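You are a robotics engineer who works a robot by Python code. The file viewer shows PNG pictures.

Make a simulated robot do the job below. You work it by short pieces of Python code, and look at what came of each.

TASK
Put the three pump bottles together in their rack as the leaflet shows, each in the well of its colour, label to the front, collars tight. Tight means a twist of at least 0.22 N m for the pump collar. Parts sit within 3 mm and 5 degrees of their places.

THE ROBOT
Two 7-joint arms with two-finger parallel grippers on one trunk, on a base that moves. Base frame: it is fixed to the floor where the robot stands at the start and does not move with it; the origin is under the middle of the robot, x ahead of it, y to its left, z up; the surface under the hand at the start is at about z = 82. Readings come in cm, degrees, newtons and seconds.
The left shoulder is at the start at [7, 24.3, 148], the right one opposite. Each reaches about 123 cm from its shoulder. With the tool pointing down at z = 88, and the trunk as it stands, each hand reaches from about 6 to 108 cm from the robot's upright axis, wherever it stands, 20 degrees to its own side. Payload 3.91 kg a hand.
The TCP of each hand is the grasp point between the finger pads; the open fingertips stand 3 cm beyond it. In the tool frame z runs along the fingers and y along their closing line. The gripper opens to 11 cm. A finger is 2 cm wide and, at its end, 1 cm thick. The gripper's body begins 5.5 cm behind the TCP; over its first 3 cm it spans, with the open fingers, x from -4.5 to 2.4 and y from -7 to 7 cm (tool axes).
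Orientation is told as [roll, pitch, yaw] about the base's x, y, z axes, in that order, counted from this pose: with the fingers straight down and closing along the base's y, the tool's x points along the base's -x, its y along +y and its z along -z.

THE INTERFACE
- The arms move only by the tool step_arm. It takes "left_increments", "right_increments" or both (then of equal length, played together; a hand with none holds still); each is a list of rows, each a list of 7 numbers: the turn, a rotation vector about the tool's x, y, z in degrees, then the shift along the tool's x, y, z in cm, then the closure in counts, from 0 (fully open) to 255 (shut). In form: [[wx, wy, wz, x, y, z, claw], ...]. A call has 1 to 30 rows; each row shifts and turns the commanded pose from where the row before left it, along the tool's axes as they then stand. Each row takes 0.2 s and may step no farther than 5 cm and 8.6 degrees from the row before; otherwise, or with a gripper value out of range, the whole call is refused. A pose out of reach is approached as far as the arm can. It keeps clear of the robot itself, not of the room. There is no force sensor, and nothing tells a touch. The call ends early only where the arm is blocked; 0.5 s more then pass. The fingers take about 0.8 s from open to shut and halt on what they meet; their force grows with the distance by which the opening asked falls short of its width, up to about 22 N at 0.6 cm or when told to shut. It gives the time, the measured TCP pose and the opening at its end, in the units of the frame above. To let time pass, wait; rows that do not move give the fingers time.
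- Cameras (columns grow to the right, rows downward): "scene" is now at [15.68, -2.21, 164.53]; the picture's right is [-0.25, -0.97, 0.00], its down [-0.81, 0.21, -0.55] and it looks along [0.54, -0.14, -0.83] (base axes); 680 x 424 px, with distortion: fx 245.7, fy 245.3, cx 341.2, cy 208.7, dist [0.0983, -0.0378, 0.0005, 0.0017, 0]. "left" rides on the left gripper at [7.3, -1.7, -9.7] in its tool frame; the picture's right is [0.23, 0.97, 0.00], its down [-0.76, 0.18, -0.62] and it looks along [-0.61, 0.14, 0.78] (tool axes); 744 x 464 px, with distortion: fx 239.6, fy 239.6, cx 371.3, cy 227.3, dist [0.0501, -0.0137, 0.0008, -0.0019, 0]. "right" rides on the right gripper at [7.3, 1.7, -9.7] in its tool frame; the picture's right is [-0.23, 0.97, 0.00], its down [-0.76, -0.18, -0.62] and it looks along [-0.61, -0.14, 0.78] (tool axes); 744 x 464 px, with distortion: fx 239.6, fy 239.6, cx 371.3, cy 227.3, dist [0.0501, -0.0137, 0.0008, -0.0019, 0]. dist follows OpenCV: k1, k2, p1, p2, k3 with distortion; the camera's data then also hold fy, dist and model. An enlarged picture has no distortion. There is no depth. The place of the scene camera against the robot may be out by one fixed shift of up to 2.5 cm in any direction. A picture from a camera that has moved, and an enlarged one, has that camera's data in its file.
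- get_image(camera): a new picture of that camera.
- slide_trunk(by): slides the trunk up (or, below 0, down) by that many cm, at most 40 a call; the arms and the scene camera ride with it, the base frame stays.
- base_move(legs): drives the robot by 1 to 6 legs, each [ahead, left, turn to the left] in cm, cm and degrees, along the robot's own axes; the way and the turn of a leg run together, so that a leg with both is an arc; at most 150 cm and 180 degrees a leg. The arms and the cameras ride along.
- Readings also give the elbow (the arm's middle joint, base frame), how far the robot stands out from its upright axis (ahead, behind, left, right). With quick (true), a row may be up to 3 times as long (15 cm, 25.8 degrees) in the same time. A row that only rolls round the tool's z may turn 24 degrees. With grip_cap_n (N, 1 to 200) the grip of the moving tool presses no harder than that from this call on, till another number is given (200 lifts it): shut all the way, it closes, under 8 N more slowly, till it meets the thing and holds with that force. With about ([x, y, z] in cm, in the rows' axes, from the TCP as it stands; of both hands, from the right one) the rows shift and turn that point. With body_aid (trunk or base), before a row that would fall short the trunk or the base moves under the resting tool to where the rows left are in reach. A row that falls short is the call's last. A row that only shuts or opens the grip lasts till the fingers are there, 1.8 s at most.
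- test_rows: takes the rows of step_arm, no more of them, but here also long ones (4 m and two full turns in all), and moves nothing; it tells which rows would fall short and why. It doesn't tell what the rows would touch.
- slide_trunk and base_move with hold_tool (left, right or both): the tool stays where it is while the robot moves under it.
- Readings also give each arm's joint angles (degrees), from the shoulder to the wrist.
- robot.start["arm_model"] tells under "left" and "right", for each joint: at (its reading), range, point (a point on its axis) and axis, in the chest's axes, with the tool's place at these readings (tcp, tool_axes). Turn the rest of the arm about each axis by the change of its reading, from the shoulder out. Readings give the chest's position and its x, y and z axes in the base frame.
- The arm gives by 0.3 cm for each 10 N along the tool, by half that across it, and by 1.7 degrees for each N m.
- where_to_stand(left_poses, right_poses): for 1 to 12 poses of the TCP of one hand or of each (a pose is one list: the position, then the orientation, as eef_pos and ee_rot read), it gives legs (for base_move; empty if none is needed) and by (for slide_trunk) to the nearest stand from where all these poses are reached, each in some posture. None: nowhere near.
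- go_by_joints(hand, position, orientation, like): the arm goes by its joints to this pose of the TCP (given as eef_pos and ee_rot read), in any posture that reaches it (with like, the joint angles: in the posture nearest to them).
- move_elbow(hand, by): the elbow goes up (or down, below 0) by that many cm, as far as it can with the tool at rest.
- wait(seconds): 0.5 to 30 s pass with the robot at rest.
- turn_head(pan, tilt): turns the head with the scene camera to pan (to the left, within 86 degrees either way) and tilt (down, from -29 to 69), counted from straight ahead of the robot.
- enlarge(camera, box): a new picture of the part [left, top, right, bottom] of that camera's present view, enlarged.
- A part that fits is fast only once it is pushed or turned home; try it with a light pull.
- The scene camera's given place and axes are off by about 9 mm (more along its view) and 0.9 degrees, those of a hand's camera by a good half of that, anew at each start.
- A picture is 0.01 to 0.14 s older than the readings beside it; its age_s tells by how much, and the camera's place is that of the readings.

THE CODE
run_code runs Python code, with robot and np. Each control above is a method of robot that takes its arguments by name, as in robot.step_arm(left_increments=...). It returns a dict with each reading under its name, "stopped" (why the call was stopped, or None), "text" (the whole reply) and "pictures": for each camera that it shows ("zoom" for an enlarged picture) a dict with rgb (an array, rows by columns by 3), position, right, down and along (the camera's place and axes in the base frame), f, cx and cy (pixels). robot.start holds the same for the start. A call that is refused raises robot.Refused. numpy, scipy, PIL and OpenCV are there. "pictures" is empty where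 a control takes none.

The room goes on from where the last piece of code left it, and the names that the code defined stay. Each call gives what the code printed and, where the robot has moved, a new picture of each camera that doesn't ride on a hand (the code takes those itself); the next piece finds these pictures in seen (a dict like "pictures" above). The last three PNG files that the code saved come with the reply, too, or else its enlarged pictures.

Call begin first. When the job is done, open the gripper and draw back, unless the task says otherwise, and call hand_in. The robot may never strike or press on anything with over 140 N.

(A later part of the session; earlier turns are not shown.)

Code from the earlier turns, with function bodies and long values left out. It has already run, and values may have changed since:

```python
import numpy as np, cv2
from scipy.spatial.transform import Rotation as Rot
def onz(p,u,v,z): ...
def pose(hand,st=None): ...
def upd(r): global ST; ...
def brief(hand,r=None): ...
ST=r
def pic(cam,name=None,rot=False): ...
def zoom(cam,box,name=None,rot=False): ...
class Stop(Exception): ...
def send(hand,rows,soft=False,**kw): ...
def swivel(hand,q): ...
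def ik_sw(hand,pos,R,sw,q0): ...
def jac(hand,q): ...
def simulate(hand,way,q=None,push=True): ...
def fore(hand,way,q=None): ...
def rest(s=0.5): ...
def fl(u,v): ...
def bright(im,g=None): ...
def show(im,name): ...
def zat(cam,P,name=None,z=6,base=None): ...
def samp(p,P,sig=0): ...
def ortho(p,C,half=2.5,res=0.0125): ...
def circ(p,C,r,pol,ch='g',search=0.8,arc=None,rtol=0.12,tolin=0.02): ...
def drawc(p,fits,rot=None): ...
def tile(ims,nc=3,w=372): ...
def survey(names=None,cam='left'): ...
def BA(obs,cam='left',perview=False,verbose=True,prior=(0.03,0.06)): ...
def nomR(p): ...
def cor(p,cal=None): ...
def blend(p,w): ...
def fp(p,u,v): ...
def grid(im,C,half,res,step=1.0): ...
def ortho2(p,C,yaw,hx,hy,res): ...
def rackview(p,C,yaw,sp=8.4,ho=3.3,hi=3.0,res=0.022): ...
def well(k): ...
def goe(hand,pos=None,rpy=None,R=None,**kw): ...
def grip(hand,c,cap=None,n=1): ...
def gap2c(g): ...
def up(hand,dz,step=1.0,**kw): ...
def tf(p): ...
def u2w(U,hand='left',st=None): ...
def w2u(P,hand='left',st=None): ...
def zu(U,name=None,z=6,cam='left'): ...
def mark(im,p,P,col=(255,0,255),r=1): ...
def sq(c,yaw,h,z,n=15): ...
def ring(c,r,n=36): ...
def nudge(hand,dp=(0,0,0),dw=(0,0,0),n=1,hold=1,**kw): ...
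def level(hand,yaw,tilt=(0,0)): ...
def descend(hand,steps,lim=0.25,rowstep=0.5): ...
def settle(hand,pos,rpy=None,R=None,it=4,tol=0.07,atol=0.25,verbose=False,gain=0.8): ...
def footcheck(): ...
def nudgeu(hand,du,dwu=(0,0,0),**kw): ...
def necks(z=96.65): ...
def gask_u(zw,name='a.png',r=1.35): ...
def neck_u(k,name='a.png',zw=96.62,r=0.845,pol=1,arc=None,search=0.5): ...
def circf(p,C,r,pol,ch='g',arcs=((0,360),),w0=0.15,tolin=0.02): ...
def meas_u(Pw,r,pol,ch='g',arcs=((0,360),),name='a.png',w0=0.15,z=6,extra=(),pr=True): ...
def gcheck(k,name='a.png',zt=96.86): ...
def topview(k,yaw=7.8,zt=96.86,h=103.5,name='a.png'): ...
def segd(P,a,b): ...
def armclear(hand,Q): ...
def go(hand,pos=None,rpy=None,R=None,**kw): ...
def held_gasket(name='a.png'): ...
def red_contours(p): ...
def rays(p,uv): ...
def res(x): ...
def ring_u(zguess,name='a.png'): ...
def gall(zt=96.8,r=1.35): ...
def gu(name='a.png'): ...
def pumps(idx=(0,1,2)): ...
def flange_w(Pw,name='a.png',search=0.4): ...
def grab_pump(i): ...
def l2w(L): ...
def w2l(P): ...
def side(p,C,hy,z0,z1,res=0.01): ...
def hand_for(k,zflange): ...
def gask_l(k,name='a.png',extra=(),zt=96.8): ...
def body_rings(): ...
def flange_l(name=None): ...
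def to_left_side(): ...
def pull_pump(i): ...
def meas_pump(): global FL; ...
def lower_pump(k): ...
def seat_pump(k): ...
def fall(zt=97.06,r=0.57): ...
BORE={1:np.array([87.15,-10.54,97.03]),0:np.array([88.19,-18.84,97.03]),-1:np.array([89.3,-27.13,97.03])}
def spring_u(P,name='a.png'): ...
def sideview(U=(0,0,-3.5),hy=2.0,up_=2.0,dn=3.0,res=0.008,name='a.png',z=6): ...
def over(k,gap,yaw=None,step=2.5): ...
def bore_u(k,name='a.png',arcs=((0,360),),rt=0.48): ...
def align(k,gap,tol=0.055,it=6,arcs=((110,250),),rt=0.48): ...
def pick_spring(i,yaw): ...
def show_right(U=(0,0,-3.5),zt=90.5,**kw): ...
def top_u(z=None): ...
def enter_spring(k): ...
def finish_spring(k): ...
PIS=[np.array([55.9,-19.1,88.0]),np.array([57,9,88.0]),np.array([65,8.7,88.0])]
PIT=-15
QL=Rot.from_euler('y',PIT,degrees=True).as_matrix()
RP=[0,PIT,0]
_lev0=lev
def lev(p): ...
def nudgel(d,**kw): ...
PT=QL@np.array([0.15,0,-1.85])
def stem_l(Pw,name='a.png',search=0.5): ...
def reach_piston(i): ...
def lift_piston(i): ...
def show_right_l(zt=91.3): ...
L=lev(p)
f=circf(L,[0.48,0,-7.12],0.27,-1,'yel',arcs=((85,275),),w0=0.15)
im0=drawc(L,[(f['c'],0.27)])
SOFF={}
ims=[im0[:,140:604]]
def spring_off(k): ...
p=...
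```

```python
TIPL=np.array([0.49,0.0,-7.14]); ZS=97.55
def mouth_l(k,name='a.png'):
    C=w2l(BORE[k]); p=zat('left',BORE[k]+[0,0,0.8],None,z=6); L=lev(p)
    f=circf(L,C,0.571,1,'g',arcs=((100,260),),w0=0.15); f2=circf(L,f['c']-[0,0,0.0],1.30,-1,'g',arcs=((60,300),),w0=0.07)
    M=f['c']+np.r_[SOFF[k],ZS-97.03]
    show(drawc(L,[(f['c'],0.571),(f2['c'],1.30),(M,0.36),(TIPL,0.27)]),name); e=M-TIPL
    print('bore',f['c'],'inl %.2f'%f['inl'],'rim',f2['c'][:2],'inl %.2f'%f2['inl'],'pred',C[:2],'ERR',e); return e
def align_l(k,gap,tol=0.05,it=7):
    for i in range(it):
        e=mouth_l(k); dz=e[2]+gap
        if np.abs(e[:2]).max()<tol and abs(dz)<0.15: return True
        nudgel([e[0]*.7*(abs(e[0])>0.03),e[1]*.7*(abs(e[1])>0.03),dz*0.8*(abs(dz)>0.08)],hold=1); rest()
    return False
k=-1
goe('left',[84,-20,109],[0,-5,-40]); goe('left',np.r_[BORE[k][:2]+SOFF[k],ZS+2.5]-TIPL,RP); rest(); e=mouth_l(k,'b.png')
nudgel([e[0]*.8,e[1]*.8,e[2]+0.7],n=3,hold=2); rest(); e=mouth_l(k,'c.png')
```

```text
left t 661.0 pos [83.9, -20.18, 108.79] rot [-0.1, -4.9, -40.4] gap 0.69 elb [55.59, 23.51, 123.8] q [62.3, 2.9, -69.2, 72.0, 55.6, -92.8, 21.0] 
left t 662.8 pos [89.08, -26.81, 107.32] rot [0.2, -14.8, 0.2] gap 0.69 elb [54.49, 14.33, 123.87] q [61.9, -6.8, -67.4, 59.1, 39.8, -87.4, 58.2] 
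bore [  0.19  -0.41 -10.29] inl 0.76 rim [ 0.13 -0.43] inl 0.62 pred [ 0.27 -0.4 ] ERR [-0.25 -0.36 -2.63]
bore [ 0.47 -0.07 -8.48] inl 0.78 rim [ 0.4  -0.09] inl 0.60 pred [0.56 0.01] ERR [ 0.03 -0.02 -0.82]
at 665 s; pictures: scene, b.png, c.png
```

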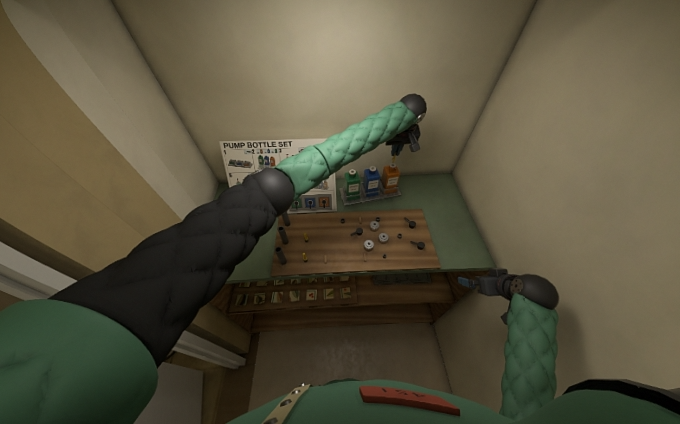

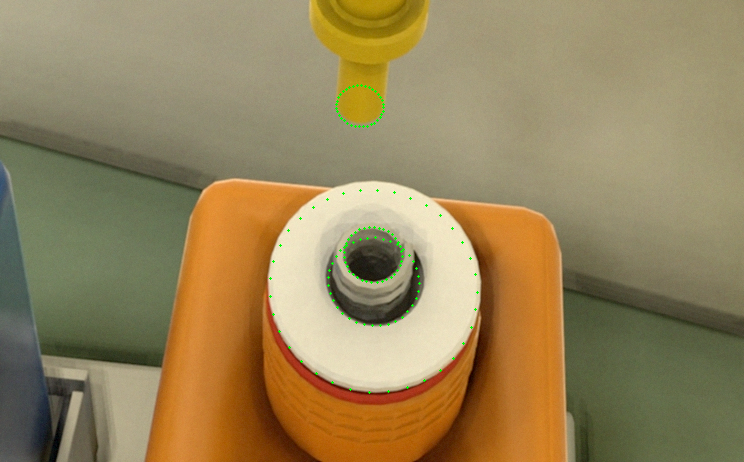

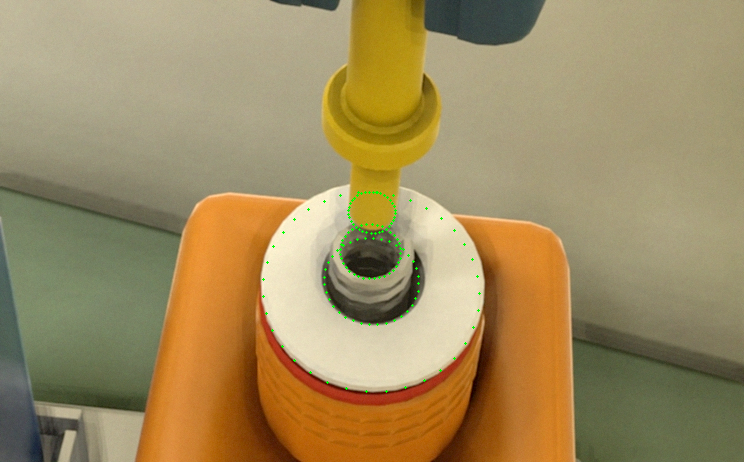

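```python
def pis_l():
    p=zat('left',l2w(TIPL+[0,0,1.2]),None,z=6); L=lev(p); f=circf(L,TIPL+[0,0,1.52],0.635,-1,'yel',arcs=((95,265),),w0=0.12)
    print('    disc',f['c'],'%.2f'%f['inl']); return f['c'],drawc(L,[(f['c'],0.635)])
def enter_piston(k):
    ok=align_l(k,0.3); print('aligned',ok)
    if not ok: return False
    c0,_=pis_l(); ims=[]
    for i in range(4):
        c=descend('left',[0.25],lim=0.3); c1,im=pis_l(); ims.append(im)
        if c or np.abs(c1-c0).max()>0.08: print('RESIST'); ok=False; break
    show(tile(ims,2,600),'b.png'); return ok
print(enter_piston(-1))
```

```text
bore [ 0.47 -0.07 -8.48] inl 0.76 rim [ 0.4  -0.09] inl 0.59 pred [0.56 0.01] ERR [ 0.03 -0.02 -0.82]
bore [ 0.52 -0.07 -8.08] inl 0.74 rim [ 0.44 -0.09] inl 0.56 pred [ 0.5 -0.1] ERR [ 0.08 -0.02 -0.42]
bore [ 0.43  0.02 -7.88] inl 0.83 rim [ 0.36 -0.01] inl 0.68 pred [0.56 0.  ] ERR [-0.01  0.07 -0.22]
bore [ 0.48 -0.05 -7.94] inl 0.80 rim [ 0.4  -0.07] inl 0.65 pred [0.51 0.07] ERR [ 0.03  0.   -0.28]
aligned True
    disc [ 0.61  0.02 -5.62] 0.79
  cmd z 104.72 [ 88.79 -27.22 104.95] [0.2, -14.9, 0.1] lag 0.23 0.69
    disc [ 0.61  0.02 -5.62] 0.84
  cmd z 104.70 [ 88.95 -27.16 104.57] [0.2, -14.8, 0.1] lag -0.13 0.69
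    disc [ 0.61  0.02 -5.62] 0.82
  cmd z 104.32 [ 88.84 -27.09 104.35] [0.2, -14.9, 0.1] lag 0.03 0.69
    disc [ 0.61  0.02 -5.62] 0.88
  cmd z 104.10 [ 88.99 -27.27 104.16] [0.2, -14.8, 0.1] lag 0.06 0.69
    disc [ 0.61  0.02 -5.62] 0.95
True
at 671 s; pictures: scene, a.png, b.png
```

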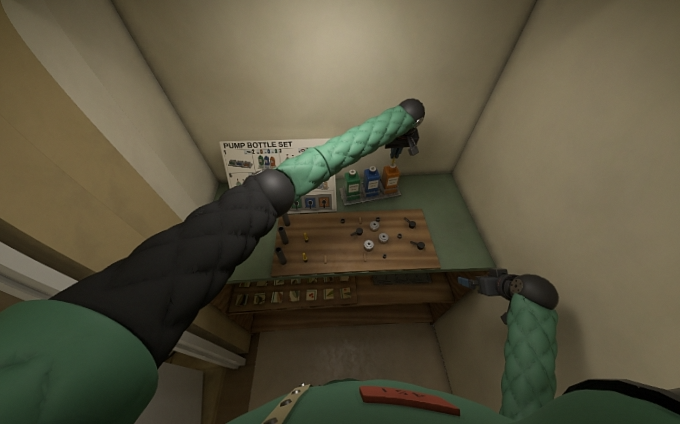

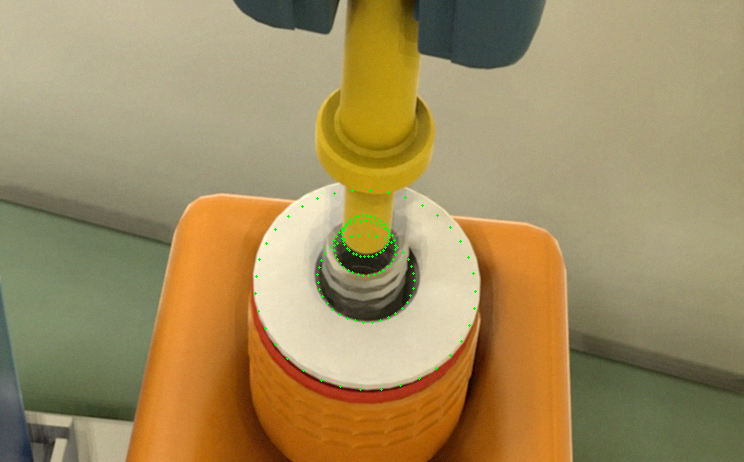

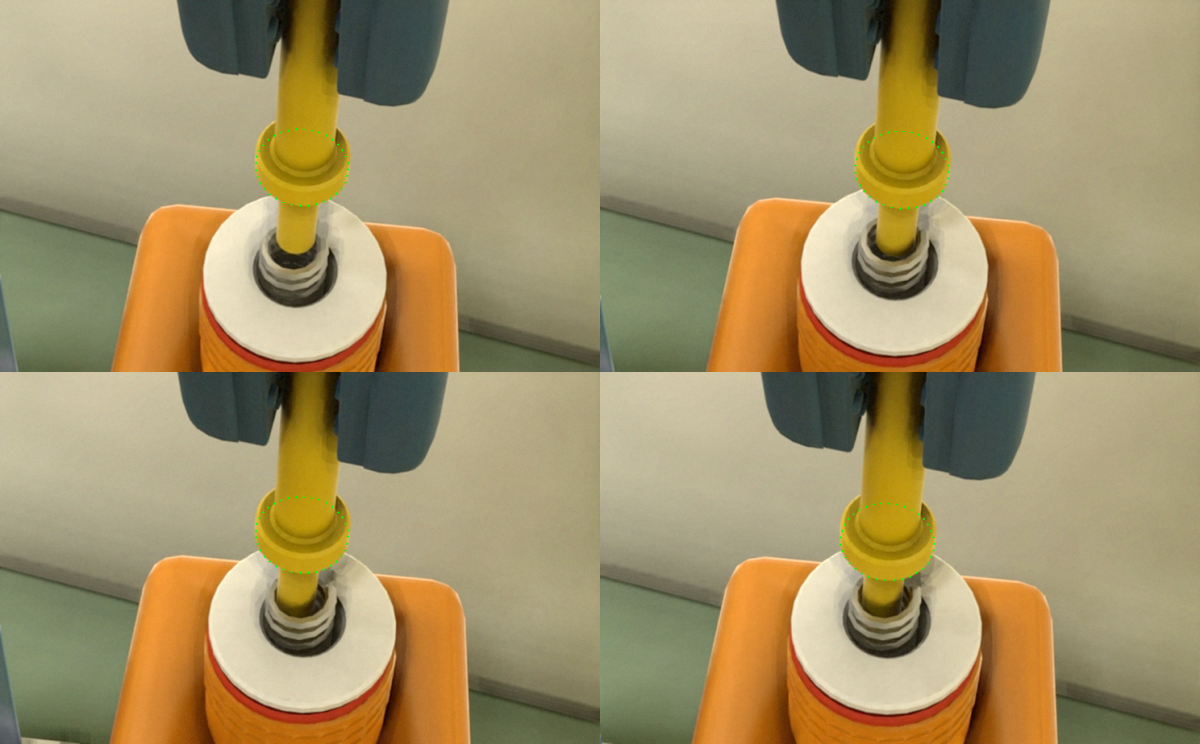

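```python
def finish_piston(k):
    z=pose('left')[0][2]; d=z-(ZS-TIPL[2]-1.52+0.03)
    c=descend('left',[d/2,d/2],lim=0.35,rowstep=0.4); c1,im=pis_l()
    grip('left',gap2c(3.0)); rest(1.0); p=zat('left',BORE[k]+[0,0,2],None,z=5); show(np.hstack([im[:,140:604],bright(p['rgb'][::-1,::-1])[:,140:604]]),'a.png')
    f=stem_l(np.r_[BORE[k][:2],101.5],'b.png'); print('top in world',l2w(f['c']),'off',l2w(f['c'])[:2]-BORE[k][:2])
    up('left',4,step=1)
finish_piston(-1)
```

```text
cmd z 103.68 [ 88.91 -27.06 103.61] [0.2, -14.9, 0.1] lag -0.07 0.69
  cmd z 103.20 [ 88.88 -27.11 103.14] [0.2, -14.9, 0.1] lag -0.06 0.69
    disc [ 0.61  0.01 -5.62] 1.00
stem top [ 0.17 -0.21 -1.63] pred [ 0.45 -0.02 -1.63] r 0.456 inl 0.38
top in world [ 89.02 -27.32 101.5 ] off [-0.28 -0.19]
left t 676.0 pos [88.82, -27.19, 107.15] rot [0.3, -14.9, -0.1] gap 3.0 elb [54.46, 14.27, 123.87] q [61.7, -7.0, -67.6, 59.1, 39.6, -87.3, 58.3]
at 676 s; pictures: scene, a.png, b.png
```

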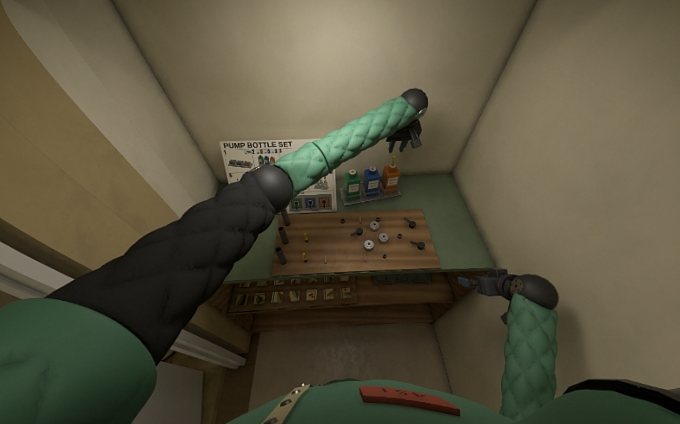

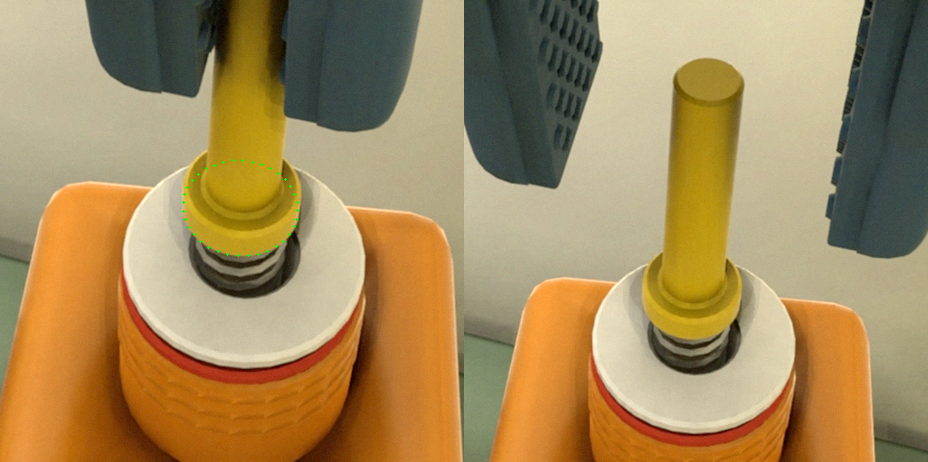

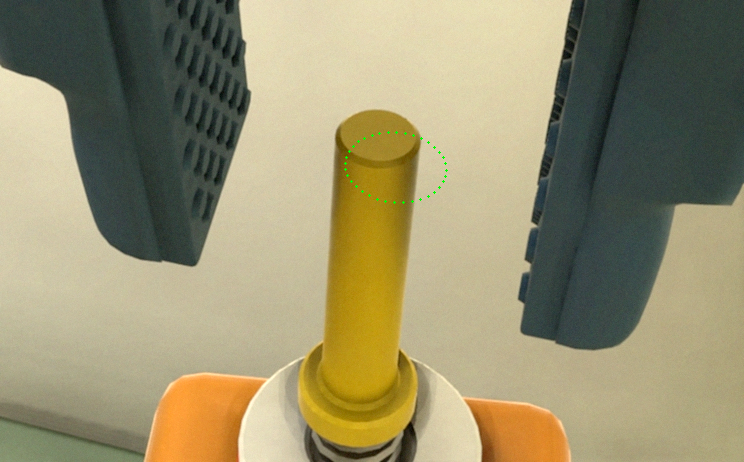

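```python
S=seen['scene']
Zs=zoom('scene',[265,200,378,271]); d=np.array([57.33,17.71,0])-0
goe('left',[76,-18,107],RP,quiet=True); goe('left',[62,-8,98],RP)
upd(robot.move_elbow(hand='left',by=-25)); brief('left'); print(swivel('left',ST['left_joint angles']))
goe('left',[58,5,96],RP); rest(); B=pic('left'); show(bright(B['rgb'][::-1,::-1]),'a.png')
for i in(1,2):
    p=zat('left',PIS[i],None,z=5); f=circ(p,PIS[i],0.37,-1,'lg',search=1.2,rtol=0.08); print(f['c'],f['r'],f['inl']); show(drawc(p,[(f['c'],f['r'])]),'bc'[i-1]+'.png')
```

```text
left t 680.7 pos [61.96, -7.95, 97.95] rot [-0.3, -14.9, 0.1] gap 3.0 elb [43.16, 40.35, 110.78] q [43.3, 21.0, -73.9, 108.7, 32.9, -95.5, 75.9] 
left t 683.0 pos [61.91, -7.99, 97.93] rot [0.0, -15.0, -0.1] gap 3.0 elb [18.49, 17.32, 95.6] q [9.1, -5.3, -32.6, 108.6, -7.9, -106.0, 29.9] 
  !! left hand out of reach, approached as far as the arm can: row 1
-0.9913102978208939
left t 684.7 pos [58.12, 4.89, 95.85] rot [0.1, -15.1, 0.0] gap 3.0 elb [12.5, 26.54, 93.77] q [2.0, 3.8, -25.8, 118.1, -2.5, -104.5, 25.3] 
[57.04  9.79 88.37] 0.37587630249395326 0.7444444444444445
[66.12  8.92 88.37] 0.31058654740264235 0.3111111111111111
at 685 s; pictures: scene, a.png, b.png, c.png
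```

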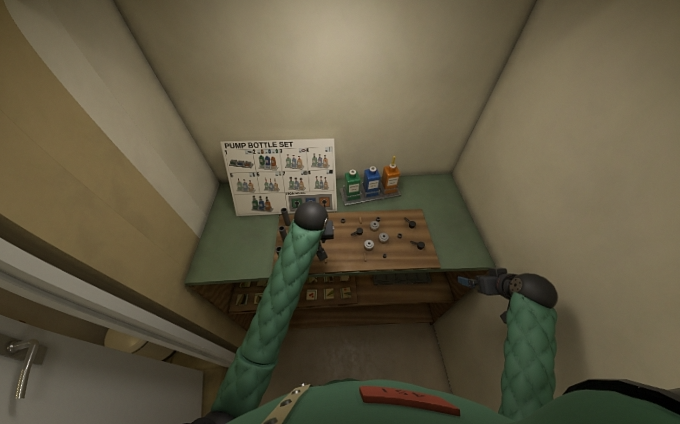

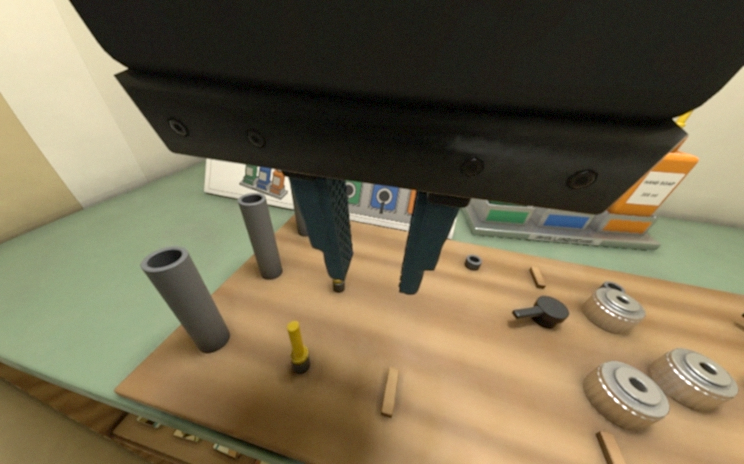

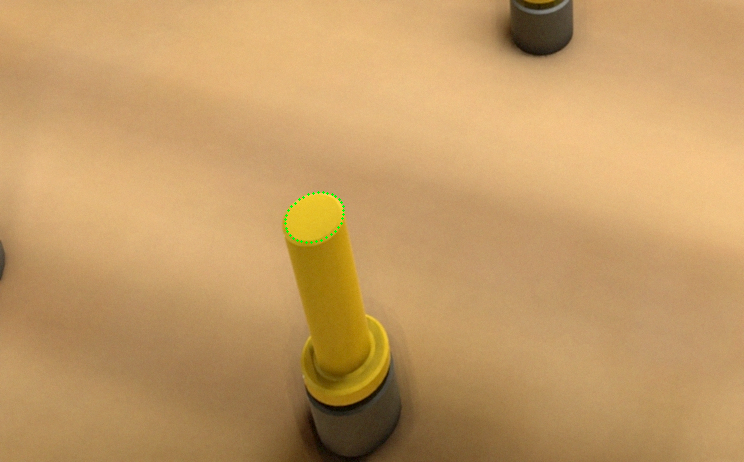

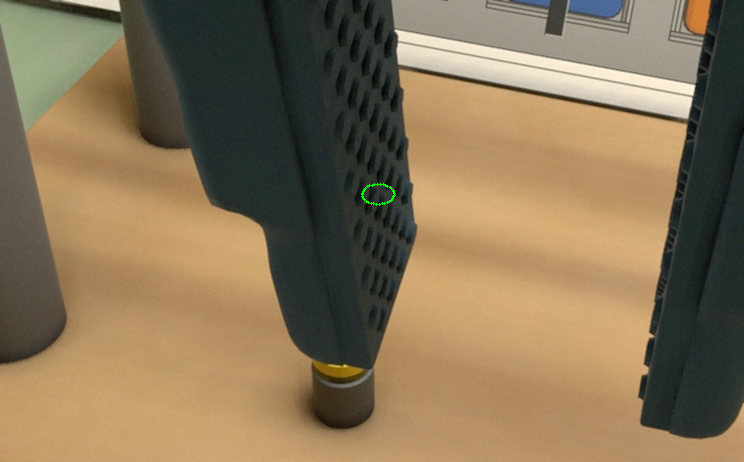

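```python
PIS[1][:2]=[57.04,9.79]; PIS[2][:2]=onz(*fp(p,343,407),83.0)[:2]; print(PIS[2])
reach_piston(1); F=lift_piston(1); brief('left')
goe('left',[58,-2,96],RP); print(swivel('left',ST['left_joint angles']))
goe('left',[58,-12,97],RP); print(swivel('left',ST['left_joint angles']))
```

```text
[65.2   9.46 88.37]
left t 686.2 pos [56.26, 9.77, 93.25] rot [0.1, -15.1, 0.0] gap 3.0 elb [9.06, 29.69, 94.0] q [-1.9, 7.6, -22.6, 119.7, 0.1, -101.0, 23.7] 
stem top [ 0.82 -0.09 -4.92] pred [ 0.79  0.03 -4.92] r 0.363 inl 0.70
left t 688.6 pos [56.41, 9.86, 90.13] rot [0.2, -15.0, 0.4] gap 2.4 elb [7.69, 29.9, 94.12] q [-2.8, 7.6, -22.6, 116.9, -0.4, -97.6, 24.2] 
stem top [ 0.51 -0.07 -1.76] pred [ 0.66 -0.21 -1.76] r 0.357 inl 0.43
stem top [ 0.8   0.01 -1.81] pred [ 0.82 -0.08 -1.81] r 0.354 inl 0.59
stem top [ 0.58 -0.81 -1.74] pred [ 0.6  -0.28 -1.74] r 0.395 inl 0.26
stem top [ 0.72  0.68 -1.75] pred [ 0.56  0.6  -1.75] r 0.355 inl 0.50
0.69
stem top [ 1.01  0.11 -1.73] pred [ 0.55 -0.09 -1.73] r 0.357 inl 0.26
left t 698.3 pos [56.54, 9.87, 93.44] rot [0.5, -15.2, 0.3] gap 0.69 elb [8.95, 29.72, 94.11] q [-1.6, 7.2, -22.6, 119.7, -0.5, -101.6, 23.9] 
left t 700.4 pos [57.96, -2.05, 96.2] rot [-0.1, -15.0, -0.1] gap 0.69 elb [13.66, 21.47, 94.34] q [3.6, -0.8, -30.6, 115.1, -6.7, -105.2, 28.2] 
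-1.7421301828291995
left t 701.8 pos [58.17, -12.22, 97.03] rot [0.0, -15.0, -0.1] gap 0.69 elb [16.32, 15.85, 95.33] q [7.0, -6.5, -37.3, 108.8, -10.3, -105.8, 33.8] 
0.5712935692811584
at 702 s; pictures: scene, a.png, c.png, b.png
```

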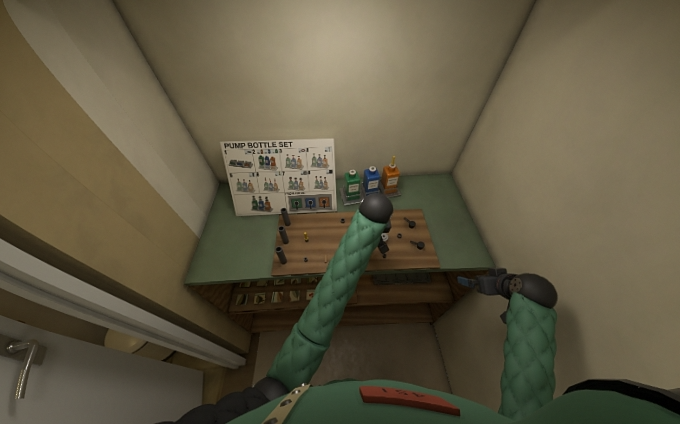

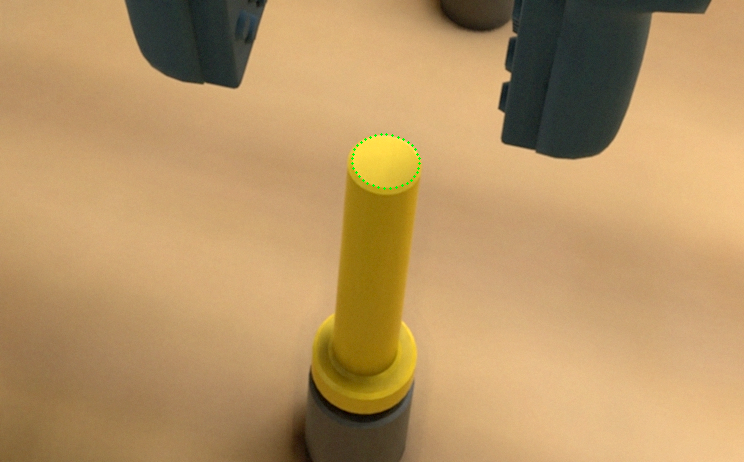

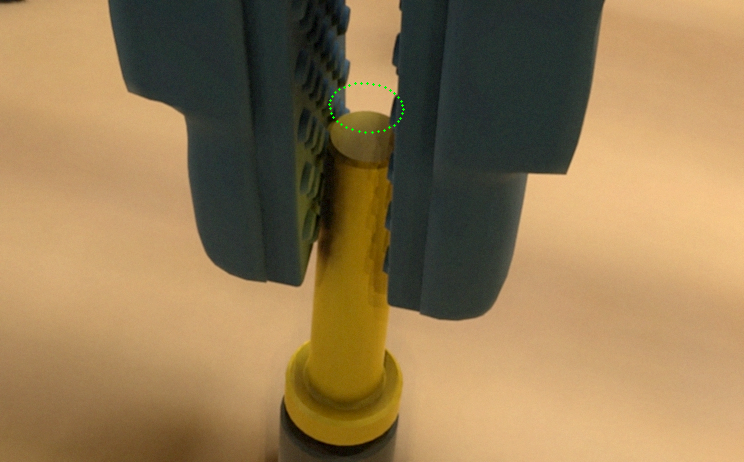

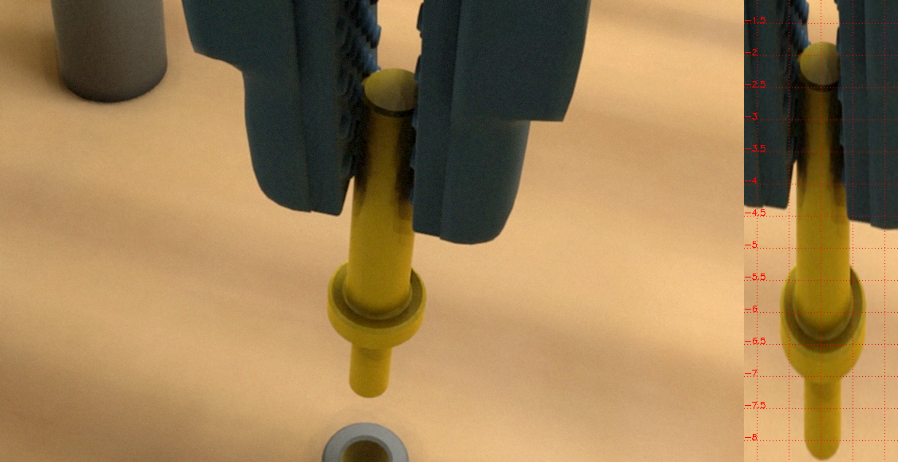

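```python
goe('left',[60,-12,96],[0,PIT,-50]); sw=swivel('left',ST['left_joint angles']); print(sw)
assert sw<-3
upd(robot.move_elbow(hand='left',by=10)); brief('left'); print(swivel('left',ST['left_joint angles']))
ps=show_right_l()
```

```text
left t 704.2 pos [60.03, -12.02, 95.9] rot [-0.6, -15.2, -49.9] gap 0.69 elb [23.48, 25.55, 96.43] q [15.1, 3.9, -42.0, 107.2, 15.7, -100.0, -2.9] 
-15.225754135774125
left t 705.7 pos [60.06, -12.03, 95.91] rot [-0.3, -14.9, -49.8] gap 0.69 elb [38.1, 37.71, 105.77] q [34.4, 17.9, -65.5, 107.3, 34.3, -89.4, 20.4] 
-45.66216177653277
left t 711.5 pos [54.13, -44.59, 91.33] rot [-0.2, -14.7, -89.6] gap 0.69 elb [42.32, 9.3, 110.0] q [41.9, -12.2, -79.3, 73.9, 41.5, -79.1, -10.4] 
left t 712.0 pos [54.11, -44.75, 91.24] rot [-0.2, -14.8, -89.8] gap 0.69 elb [42.32, 9.3, 110.0] q [41.8, -12.2, -79.3, 73.9, 41.5, -79.1, -10.4]
at 712 s; pictures: scene, a.png
```

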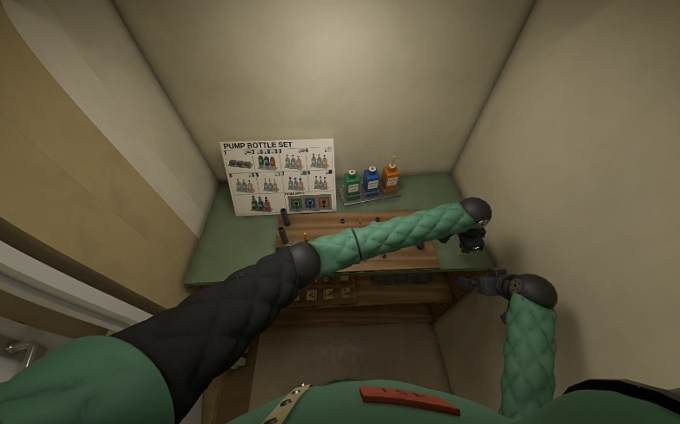

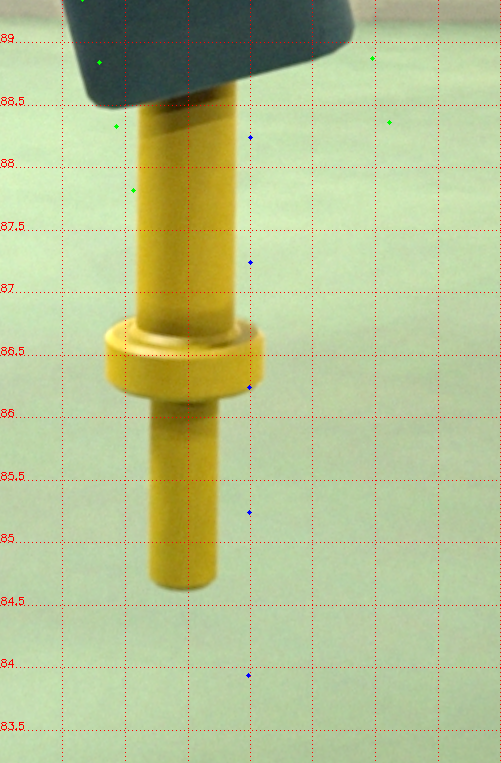

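```python
def tip_fit(z=-7.12):
    p=zat('left',l2w([0.48,0,-6.8]),None,z=6); L=lev(p); f=circf(L,[0.48,0,z],0.27,-1,'yel',arcs=((85,275),),w0=0.2); print('tip',f['c'],f['inl']); show(drawc(L,[(f['c'],0.27)]),'c.png'); return f
f=tip_fit(-7.13); assert f['inl']>0.8
TIPL=np.array([0.5*(0.47+f['c'][0]-0.02),f['c'][1],-7.15]); print(TIPL)
def to_spring(k):
    goe('left',[58,-38,98],[0,PIT,-80],quiet=True); goe('left',[74,BORE[k][1]-2,110],[0,PIT,-20],quiet=True)
    goe('left',np.r_[BORE[k][:2]+SOFF[k]-[3,0],ZS+2.5]-TIPL,RP,quiet=True)
    goe('left',np.r_[BORE[k][:2]+SOFF[k],ZS+2.5]-TIPL,RP); rest(); e=mouth_l(k,'b.png'); assert np.abs(e[:2]).max()<0.6
    nudgel([e[0]*.8,e[1]*.8,e[2]+0.7],n=3,hold=2); rest()
to_spring(0); print(enter_piston(0))
```

```text
tip [ 0.52  0.01 -7.13] 1.0
[ 0.49  0.01 -7.15]
left t 718.4 pos [87.62, -18.9, 107.09] rot [-0.1, -15.0, 0.2] gap 0.69 elb [50.16, 18.29, 115.47] q [50.1, -3.4, -50.9, 70.9, 24.6, -96.0, 49.4] 
bore [  0.46   0.11 -10.05] inl 0.72 rim [0.39 0.1 ] inl 0.61 pred [0.57 0.1 ] ERR [-0.05  0.03 -2.38]
bore [ 0.42  0.06 -8.38] inl 0.74 rim [0.35 0.05] inl 0.68 pred [0.52 0.05] ERR [-0.09 -0.03 -0.71]
bore [ 0.58  0.06 -8.18] inl 0.69 rim [0.5  0.05] inl 0.62 pred [0.53 0.16] ERR [ 0.07 -0.02 -0.51]
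bore [ 0.54  0.16 -7.96] inl 0.72 rim [0.46 0.14] inl 0.65 pred [0.44 0.21] ERR [ 0.03  0.07 -0.29]
bore [ 0.6   0.05 -7.99] inl 0.70 rim [0.52 0.04] inl 0.64 pred [ 0.65 -0.08] ERR [ 0.09 -0.04 -0.32]
bore [ 0.49  0.06 -8.1 ] inl 0.70 rim [0.41 0.05] inl 0.60 pred [0.5  0.09] ERR [-0.02 -0.02 -0.43]
aligned True
    disc [ 0.61  0.02 -5.63] 0.75
  cmd z 104.88 [ 87.72 -18.92 104.85] [-0.1, -15.1, 0.2] lag -0.03 0.69
    disc [ 0.6   0.02 -5.63] 0.74
  cmd z 104.60 [ 87.54 -18.82 104.49] [-0.1, -15.1, 0.2] lag -0.11 0.69
    disc [ 0.6   0.02 -5.63] 0.75
  cmd z 104.24 [ 87.51 -18.92 104.31] [-0.1, -15.1, 0.2] lag 0.07 0.69
    disc [ 0.6   0.02 -5.63] 0.77
  cmd z 104.06 [ 87.74 -18.9  104.26] [-0.1, -15.1, 0.2] lag 0.20 0.69
    disc [ 0.6   0.02 -5.63] 0.82
True
at 727 s; pictures: scene, c.png, a.png, b.png
```

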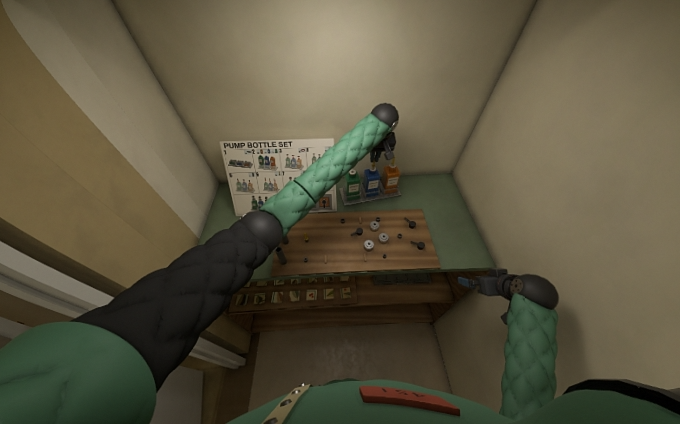

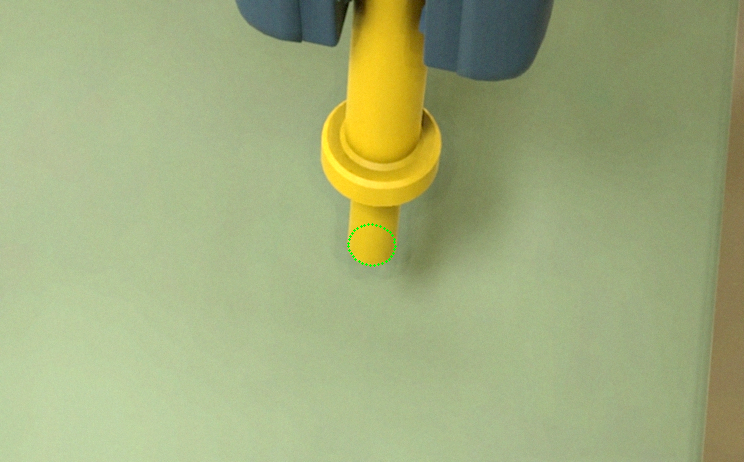

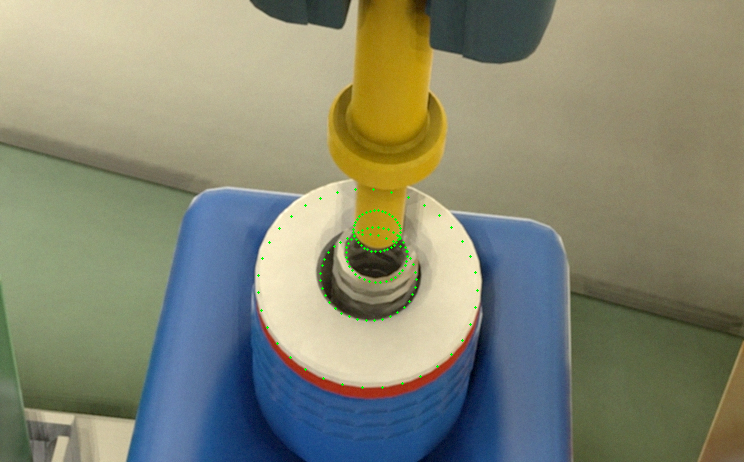

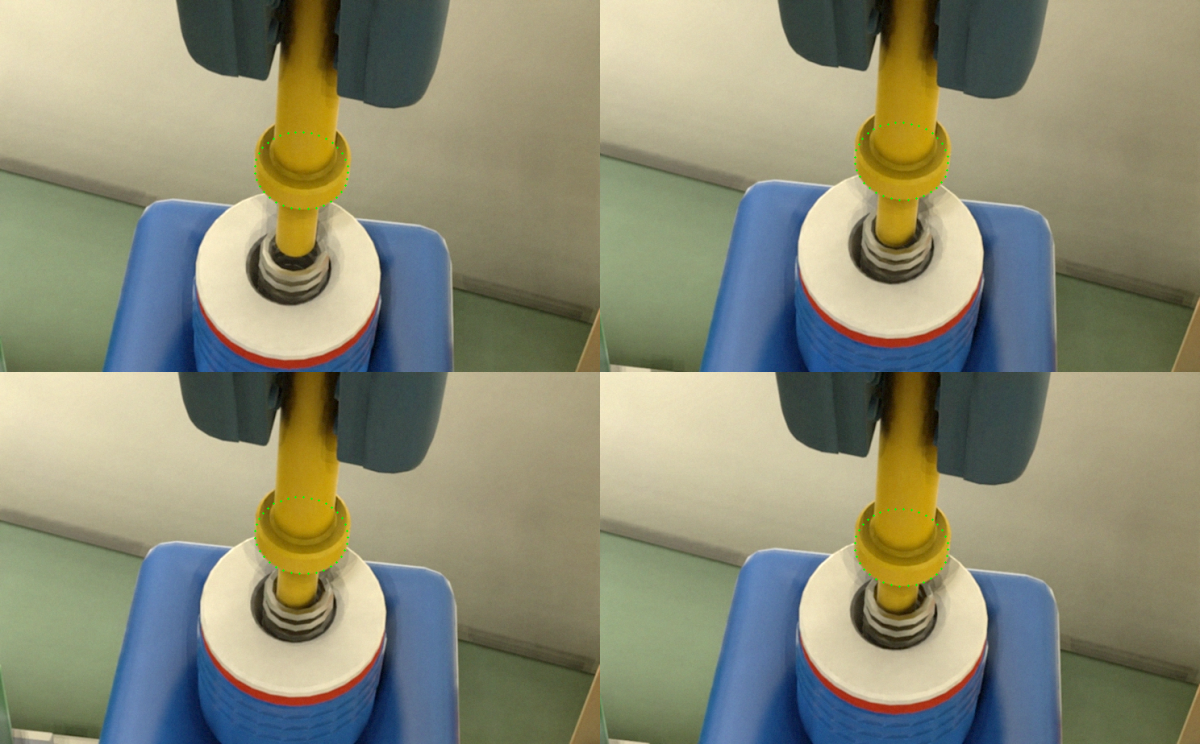

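```python
def finish_piston(k):
    for j in range(3):
        z=pose('left')[0][2]; d=z-(ZS-TIPL[2]-1.52+0.05)
        if d<0.1: break
        descend('left',[d*(0.6 if d>0.5 else 1)],lim=0.35,rowstep=0.4)
    c1,im=pis_l()
    grip('left',gap2c(3.0)); rest(1.0); p=zat('left',BORE[k]+[0,0,2],None,z=5); im=np.hstack([im[:,140:604],bright(p['rgb'][::-1,::-1])[:,140:604]])
    up('left',4,step=1); return im
im=finish_piston(0); show(im,'a.png')
def stem_l(Pw,name='a.png',search=0.5):
    """fit the disc's lower front edge by colour; report the stem top above it"""
    C=w2l(Pw); p=zat('left',Pw-[0,0,1.8],None,z=6); L=lev(p); D=C-[0,0,3.88]
    f=circ(L,D,0.635,-1,'yel',search=search,rtol=0.02); f=circf(L,f['c'],0.635,-1,'yel',arcs=((95,265),),w0=0.15)
    g=dict(f); g['c']=f['c']+[0,0,3.88]
    show(drawc(L,[(f['c'],0.635),(g['c'],0.385)]),name); print('stem top',g['c'],'pred',C,'inl %.2f'%f['inl']); return g
goe('left',[76,-16,107],RP,quiet=True); goe('left',[64,-8,98],RP)
upd(robot.move_elbow(hand='left',by=-10)); brief('left'); print(swivel('left',ST['left_joint angles']))
goe('left',[64,3,96],RP)
S=PIS[2]; goe('left',S-PT+[0,0,3.0],RP); grip('left',gap2c(2.4)); rest(); f=stem_l(S,'b.png',search=0.5)
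```

```text
cmd z 103.64 [ 87.69 -18.89 103.5 ] [-0.1, -15.1, 0.2] lag -0.14 0.69
  cmd z 103.23 [ 87.75 -18.85 103.21] [-0.1, -15.1, 0.2] lag -0.02 0.69
    disc [ 0.6   0.02 -5.63] 1.00
left t 732.1 pos [87.66, -18.88, 107.39] rot [-0.1, -15.0, 0.2] gap 2.97 elb [49.9, 18.17, 115.08] q [50.2, -3.3, -51.1, 71.1, 24.7, -96.1, 49.5] 
left t 735.3 pos [63.94, -7.93, 98.15] rot [-0.1, -15.1, 0.2] gap 2.97 elb [34.93, 34.14, 102.36] q [29.3, 13.6, -55.7, 106.6, 19.7, -102.5, 59.3] 
left t 736.9 pos [64.07, -7.82, 98.11] rot [-0.1, -15.0, -0.4] gap 2.97 elb [22.6, 20.4, 96.12] q [13.5, -2.0, -35.2, 106.5, -2.4, -106.1, 34.2] 
  !! left hand out of reach, approached as far as the arm can: row 1
-7.262501281179763
left t 738.4 pos [63.94, 3.0, 96.04] rot [0.0, -15.0, 0.1] gap 2.97 elb [19.49, 27.39, 95.38] q [9.9, 5.3, -29.0, 111.1, 2.1, -103.9, 30.0] 
left t 739.4 pos [64.58, 9.5, 93.04] rot [0.0, -14.9, 0.1] gap 2.97 elb [17.41, 31.84, 95.01] q [7.7, 9.7, -24.8, 110.7, 5.6, -99.9, 27.0] 
stem top [ 0.82 -0.03 -4.67] pred [ 0.62  0.08 -4.67] inl 1.00
at 741 s; pictures: scene, a.png, b.png
```

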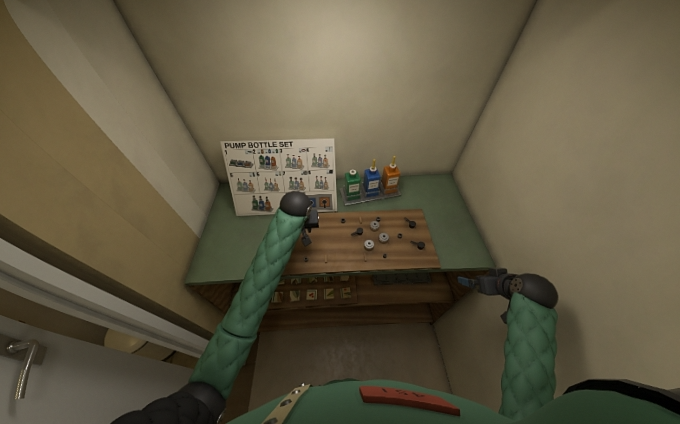

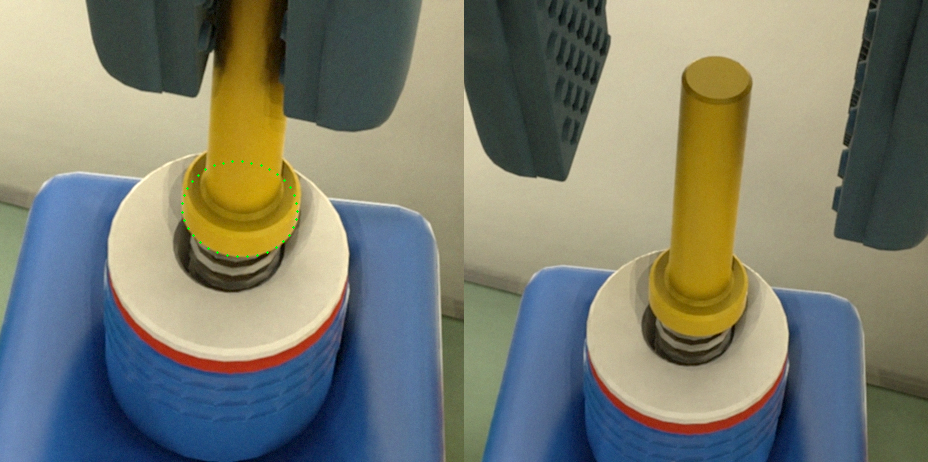

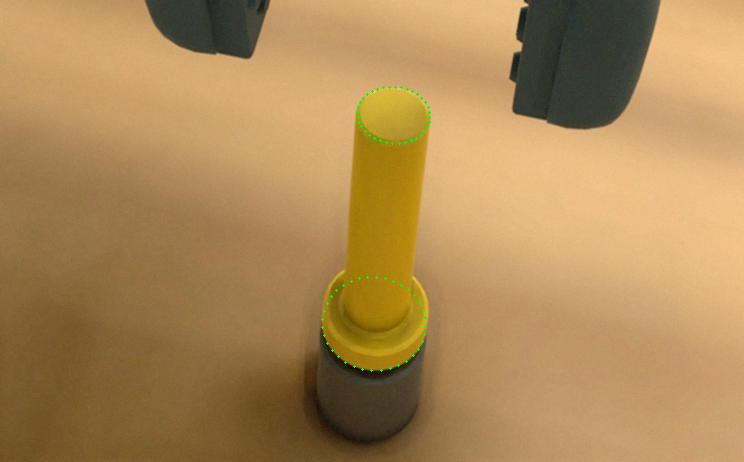

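```python
S[:2]=l2w(f['c'])[:2]
goe('left',S-PT,RP,step=0.8); rest()
for j in range(4):
    f=stem_l(S,'c.png',search=0.3); e=f['c']-PT; assert f['inl']>0.7
    if abs(e[1])<0.06 and np.abs(e).max()<0.17: break
    nudgel(0.7*e); rest()
F=lift_piston(2)
goe('left',[63,-2,96],RP); goe('left',[60,-12,96],[0,PIT,-50]); sw=swivel('left',ST['left_joint angles']); print(sw)
assert sw<-3
upd(robot.move_elbow(hand='left',by=8)); brief('left')
ps=show_right_l(); f=tip_fit(-7.13)
```

```text
left t 741.9 pos [64.82, 9.45, 90.11] rot [0.1, -15.2, 0.1] gap 2.42 elb [16.86, 31.85, 95.33] q [6.8, 9.8, -25.2, 108.2, 5.0, -96.3, 27.1] 
stem top [ 0.64 -0.   -1.76] pred [ 0.56 -0.12 -1.76] inl 1.00
0.71
stem top [ 0.67  0.02 -1.74] pred [ 0.58 -0.08 -1.74] inl 1.00
left t 748.8 pos [63.02, -2.18, 96.2] rot [0.0, -14.8, 0.2] gap 0.68 elb [19.93, 24.47, 95.51] q [10.4, 2.1, -32.2, 109.6, -0.6, -104.6, 32.3] 
left t 751.1 pos [59.97, -11.79, 95.97] rot [-0.1, -15.0, -50.0] gap 0.68 elb [25.58, 27.3, 97.4] q [17.0, 5.9, -44.4, 107.3, 17.6, -99.4, -0.1] 
-18.75948846405933
left t 752.4 pos [60.02, -11.79, 95.96] rot [-0.1, -15.0, -49.8] gap 0.68 elb [36.41, 37.05, 104.47] q [32.1, 16.9, -62.8, 107.4, 32.3, -90.9, 18.2] 
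left t 757.4 pos [54.07, -44.86, 91.2] rot [0.2, -14.7, -90.3] gap 0.68 elb [41.0, 8.89, 108.45] q [39.9, -12.6, -77.2, 73.9, 38.9, -80.3, -12.2] 
left t 757.9 pos [54.07, -44.82, 91.21] rot [0.2, -14.7, -90.3] gap 0.68 elb [41.0, 8.89, 108.45] q [39.9, -12.6, -77.2, 74.0, 38.9, -80.3, -12.2] 
tip [ 0.6   0.01 -7.13] 1.0
at 758 s; pictures: scene, b.png, a.png, c.png
```

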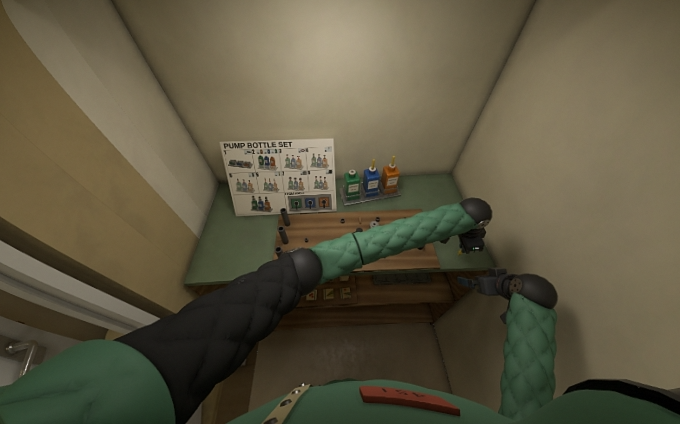

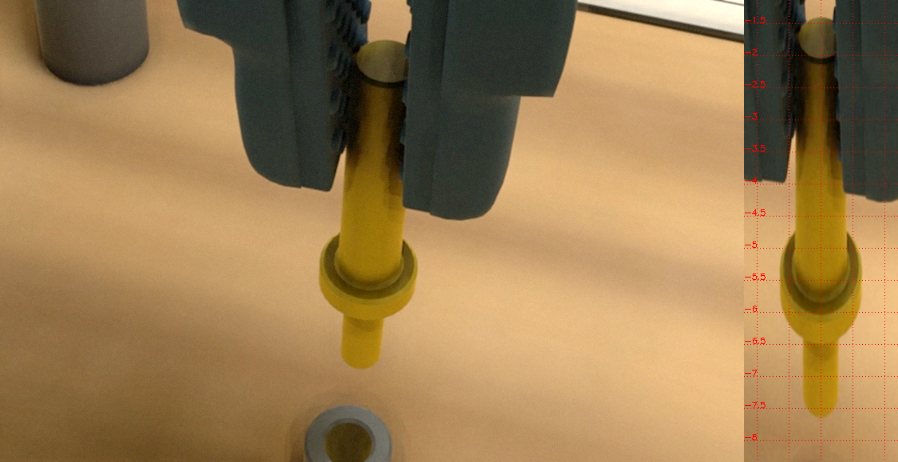

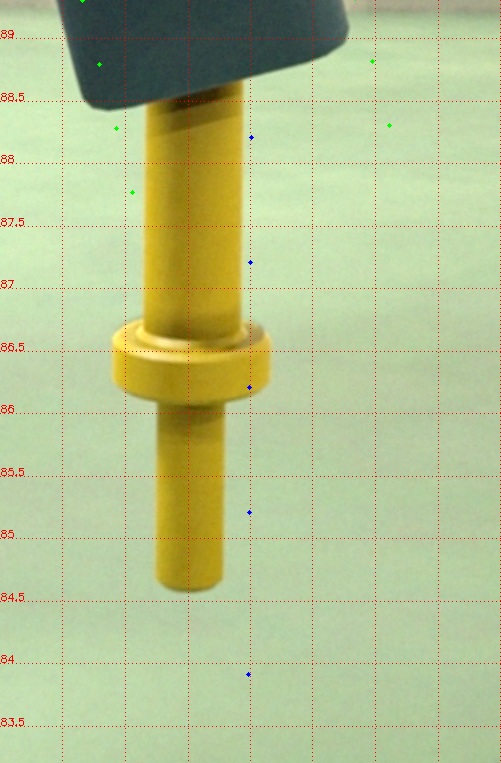

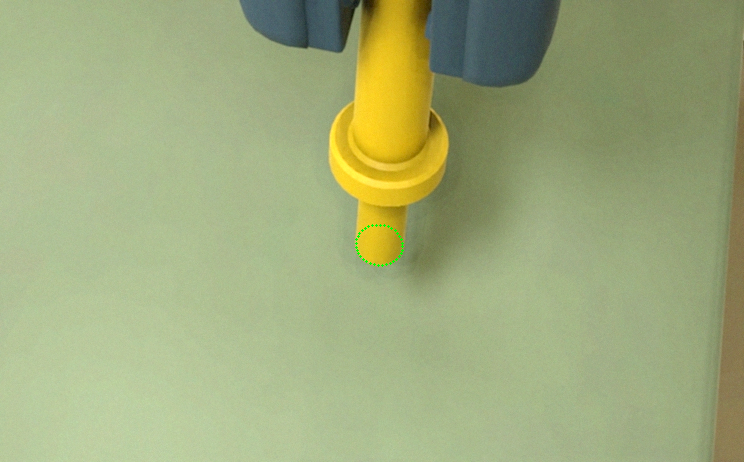

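```python
TIPL=np.array([0.575,0.01,-7.15])
to_spring(1); ok=enter_piston(1); print(ok)
```

```text
left t 764.5 pos [86.55, -10.43, 107.15] rot [-0.5, -15.2, -0.3] gap 0.68 elb [47.56, 24.77, 112.1] q [45.8, 3.3, -46.9, 80.4, 24.4, -98.8, 45.7] 
bore [  0.45  -0.06 -10.07] inl 0.74 rim [ 0.38 -0.08] inl 0.62 pred [ 0.52 -0.03] ERR [-0.12 -0.04 -2.4 ]
bore [ 0.57 -0.03 -8.34] inl 0.74 rim [ 0.5  -0.04] inl 0.54 pred [ 0.63 -0.08] ERR [ 0.   -0.02 -0.67]
bore [ 0.66 -0.05 -8.09] inl 0.74 rim [ 0.59 -0.05] inl 0.49 pred [ 0.65 -0.08] ERR [ 0.09 -0.04 -0.42]
bore [ 0.62 -0.06 -7.98] inl 0.78 rim [ 0.54 -0.06] inl 0.51 pred [ 0.62 -0.07] ERR [ 0.05 -0.04 -0.31]
aligned True
    disc [ 0.68  0.02 -5.63] 1.00
  cmd z 104.76 [ 86.44 -10.49 104.69] [-0.3, -15.2, -0.3] lag -0.07 0.68
    disc [ 0.68  0.02 -5.63] 0.98
  cmd z 104.44 [ 86.39 -10.57 104.67] [-0.3, -15.2, -0.3] lag 0.23 0.68
    disc [ 0.68  0.02 -5.63] 0.95
  cmd z 104.42 [ 86.53 -10.33 104.24] [-0.3, -15.2, -0.3] lag -0.18 0.68
    disc [ 0.68  0.02 -5.63] 0.98
  cmd z 103.99 [ 86.57 -10.41 103.99] [-0.3, -15.2, -0.3] lag 0.00 0.68
    disc [ 0.68  0.02 -5.63] 1.00
True
at 771 s; pictures: scene, a.png, b.png
```

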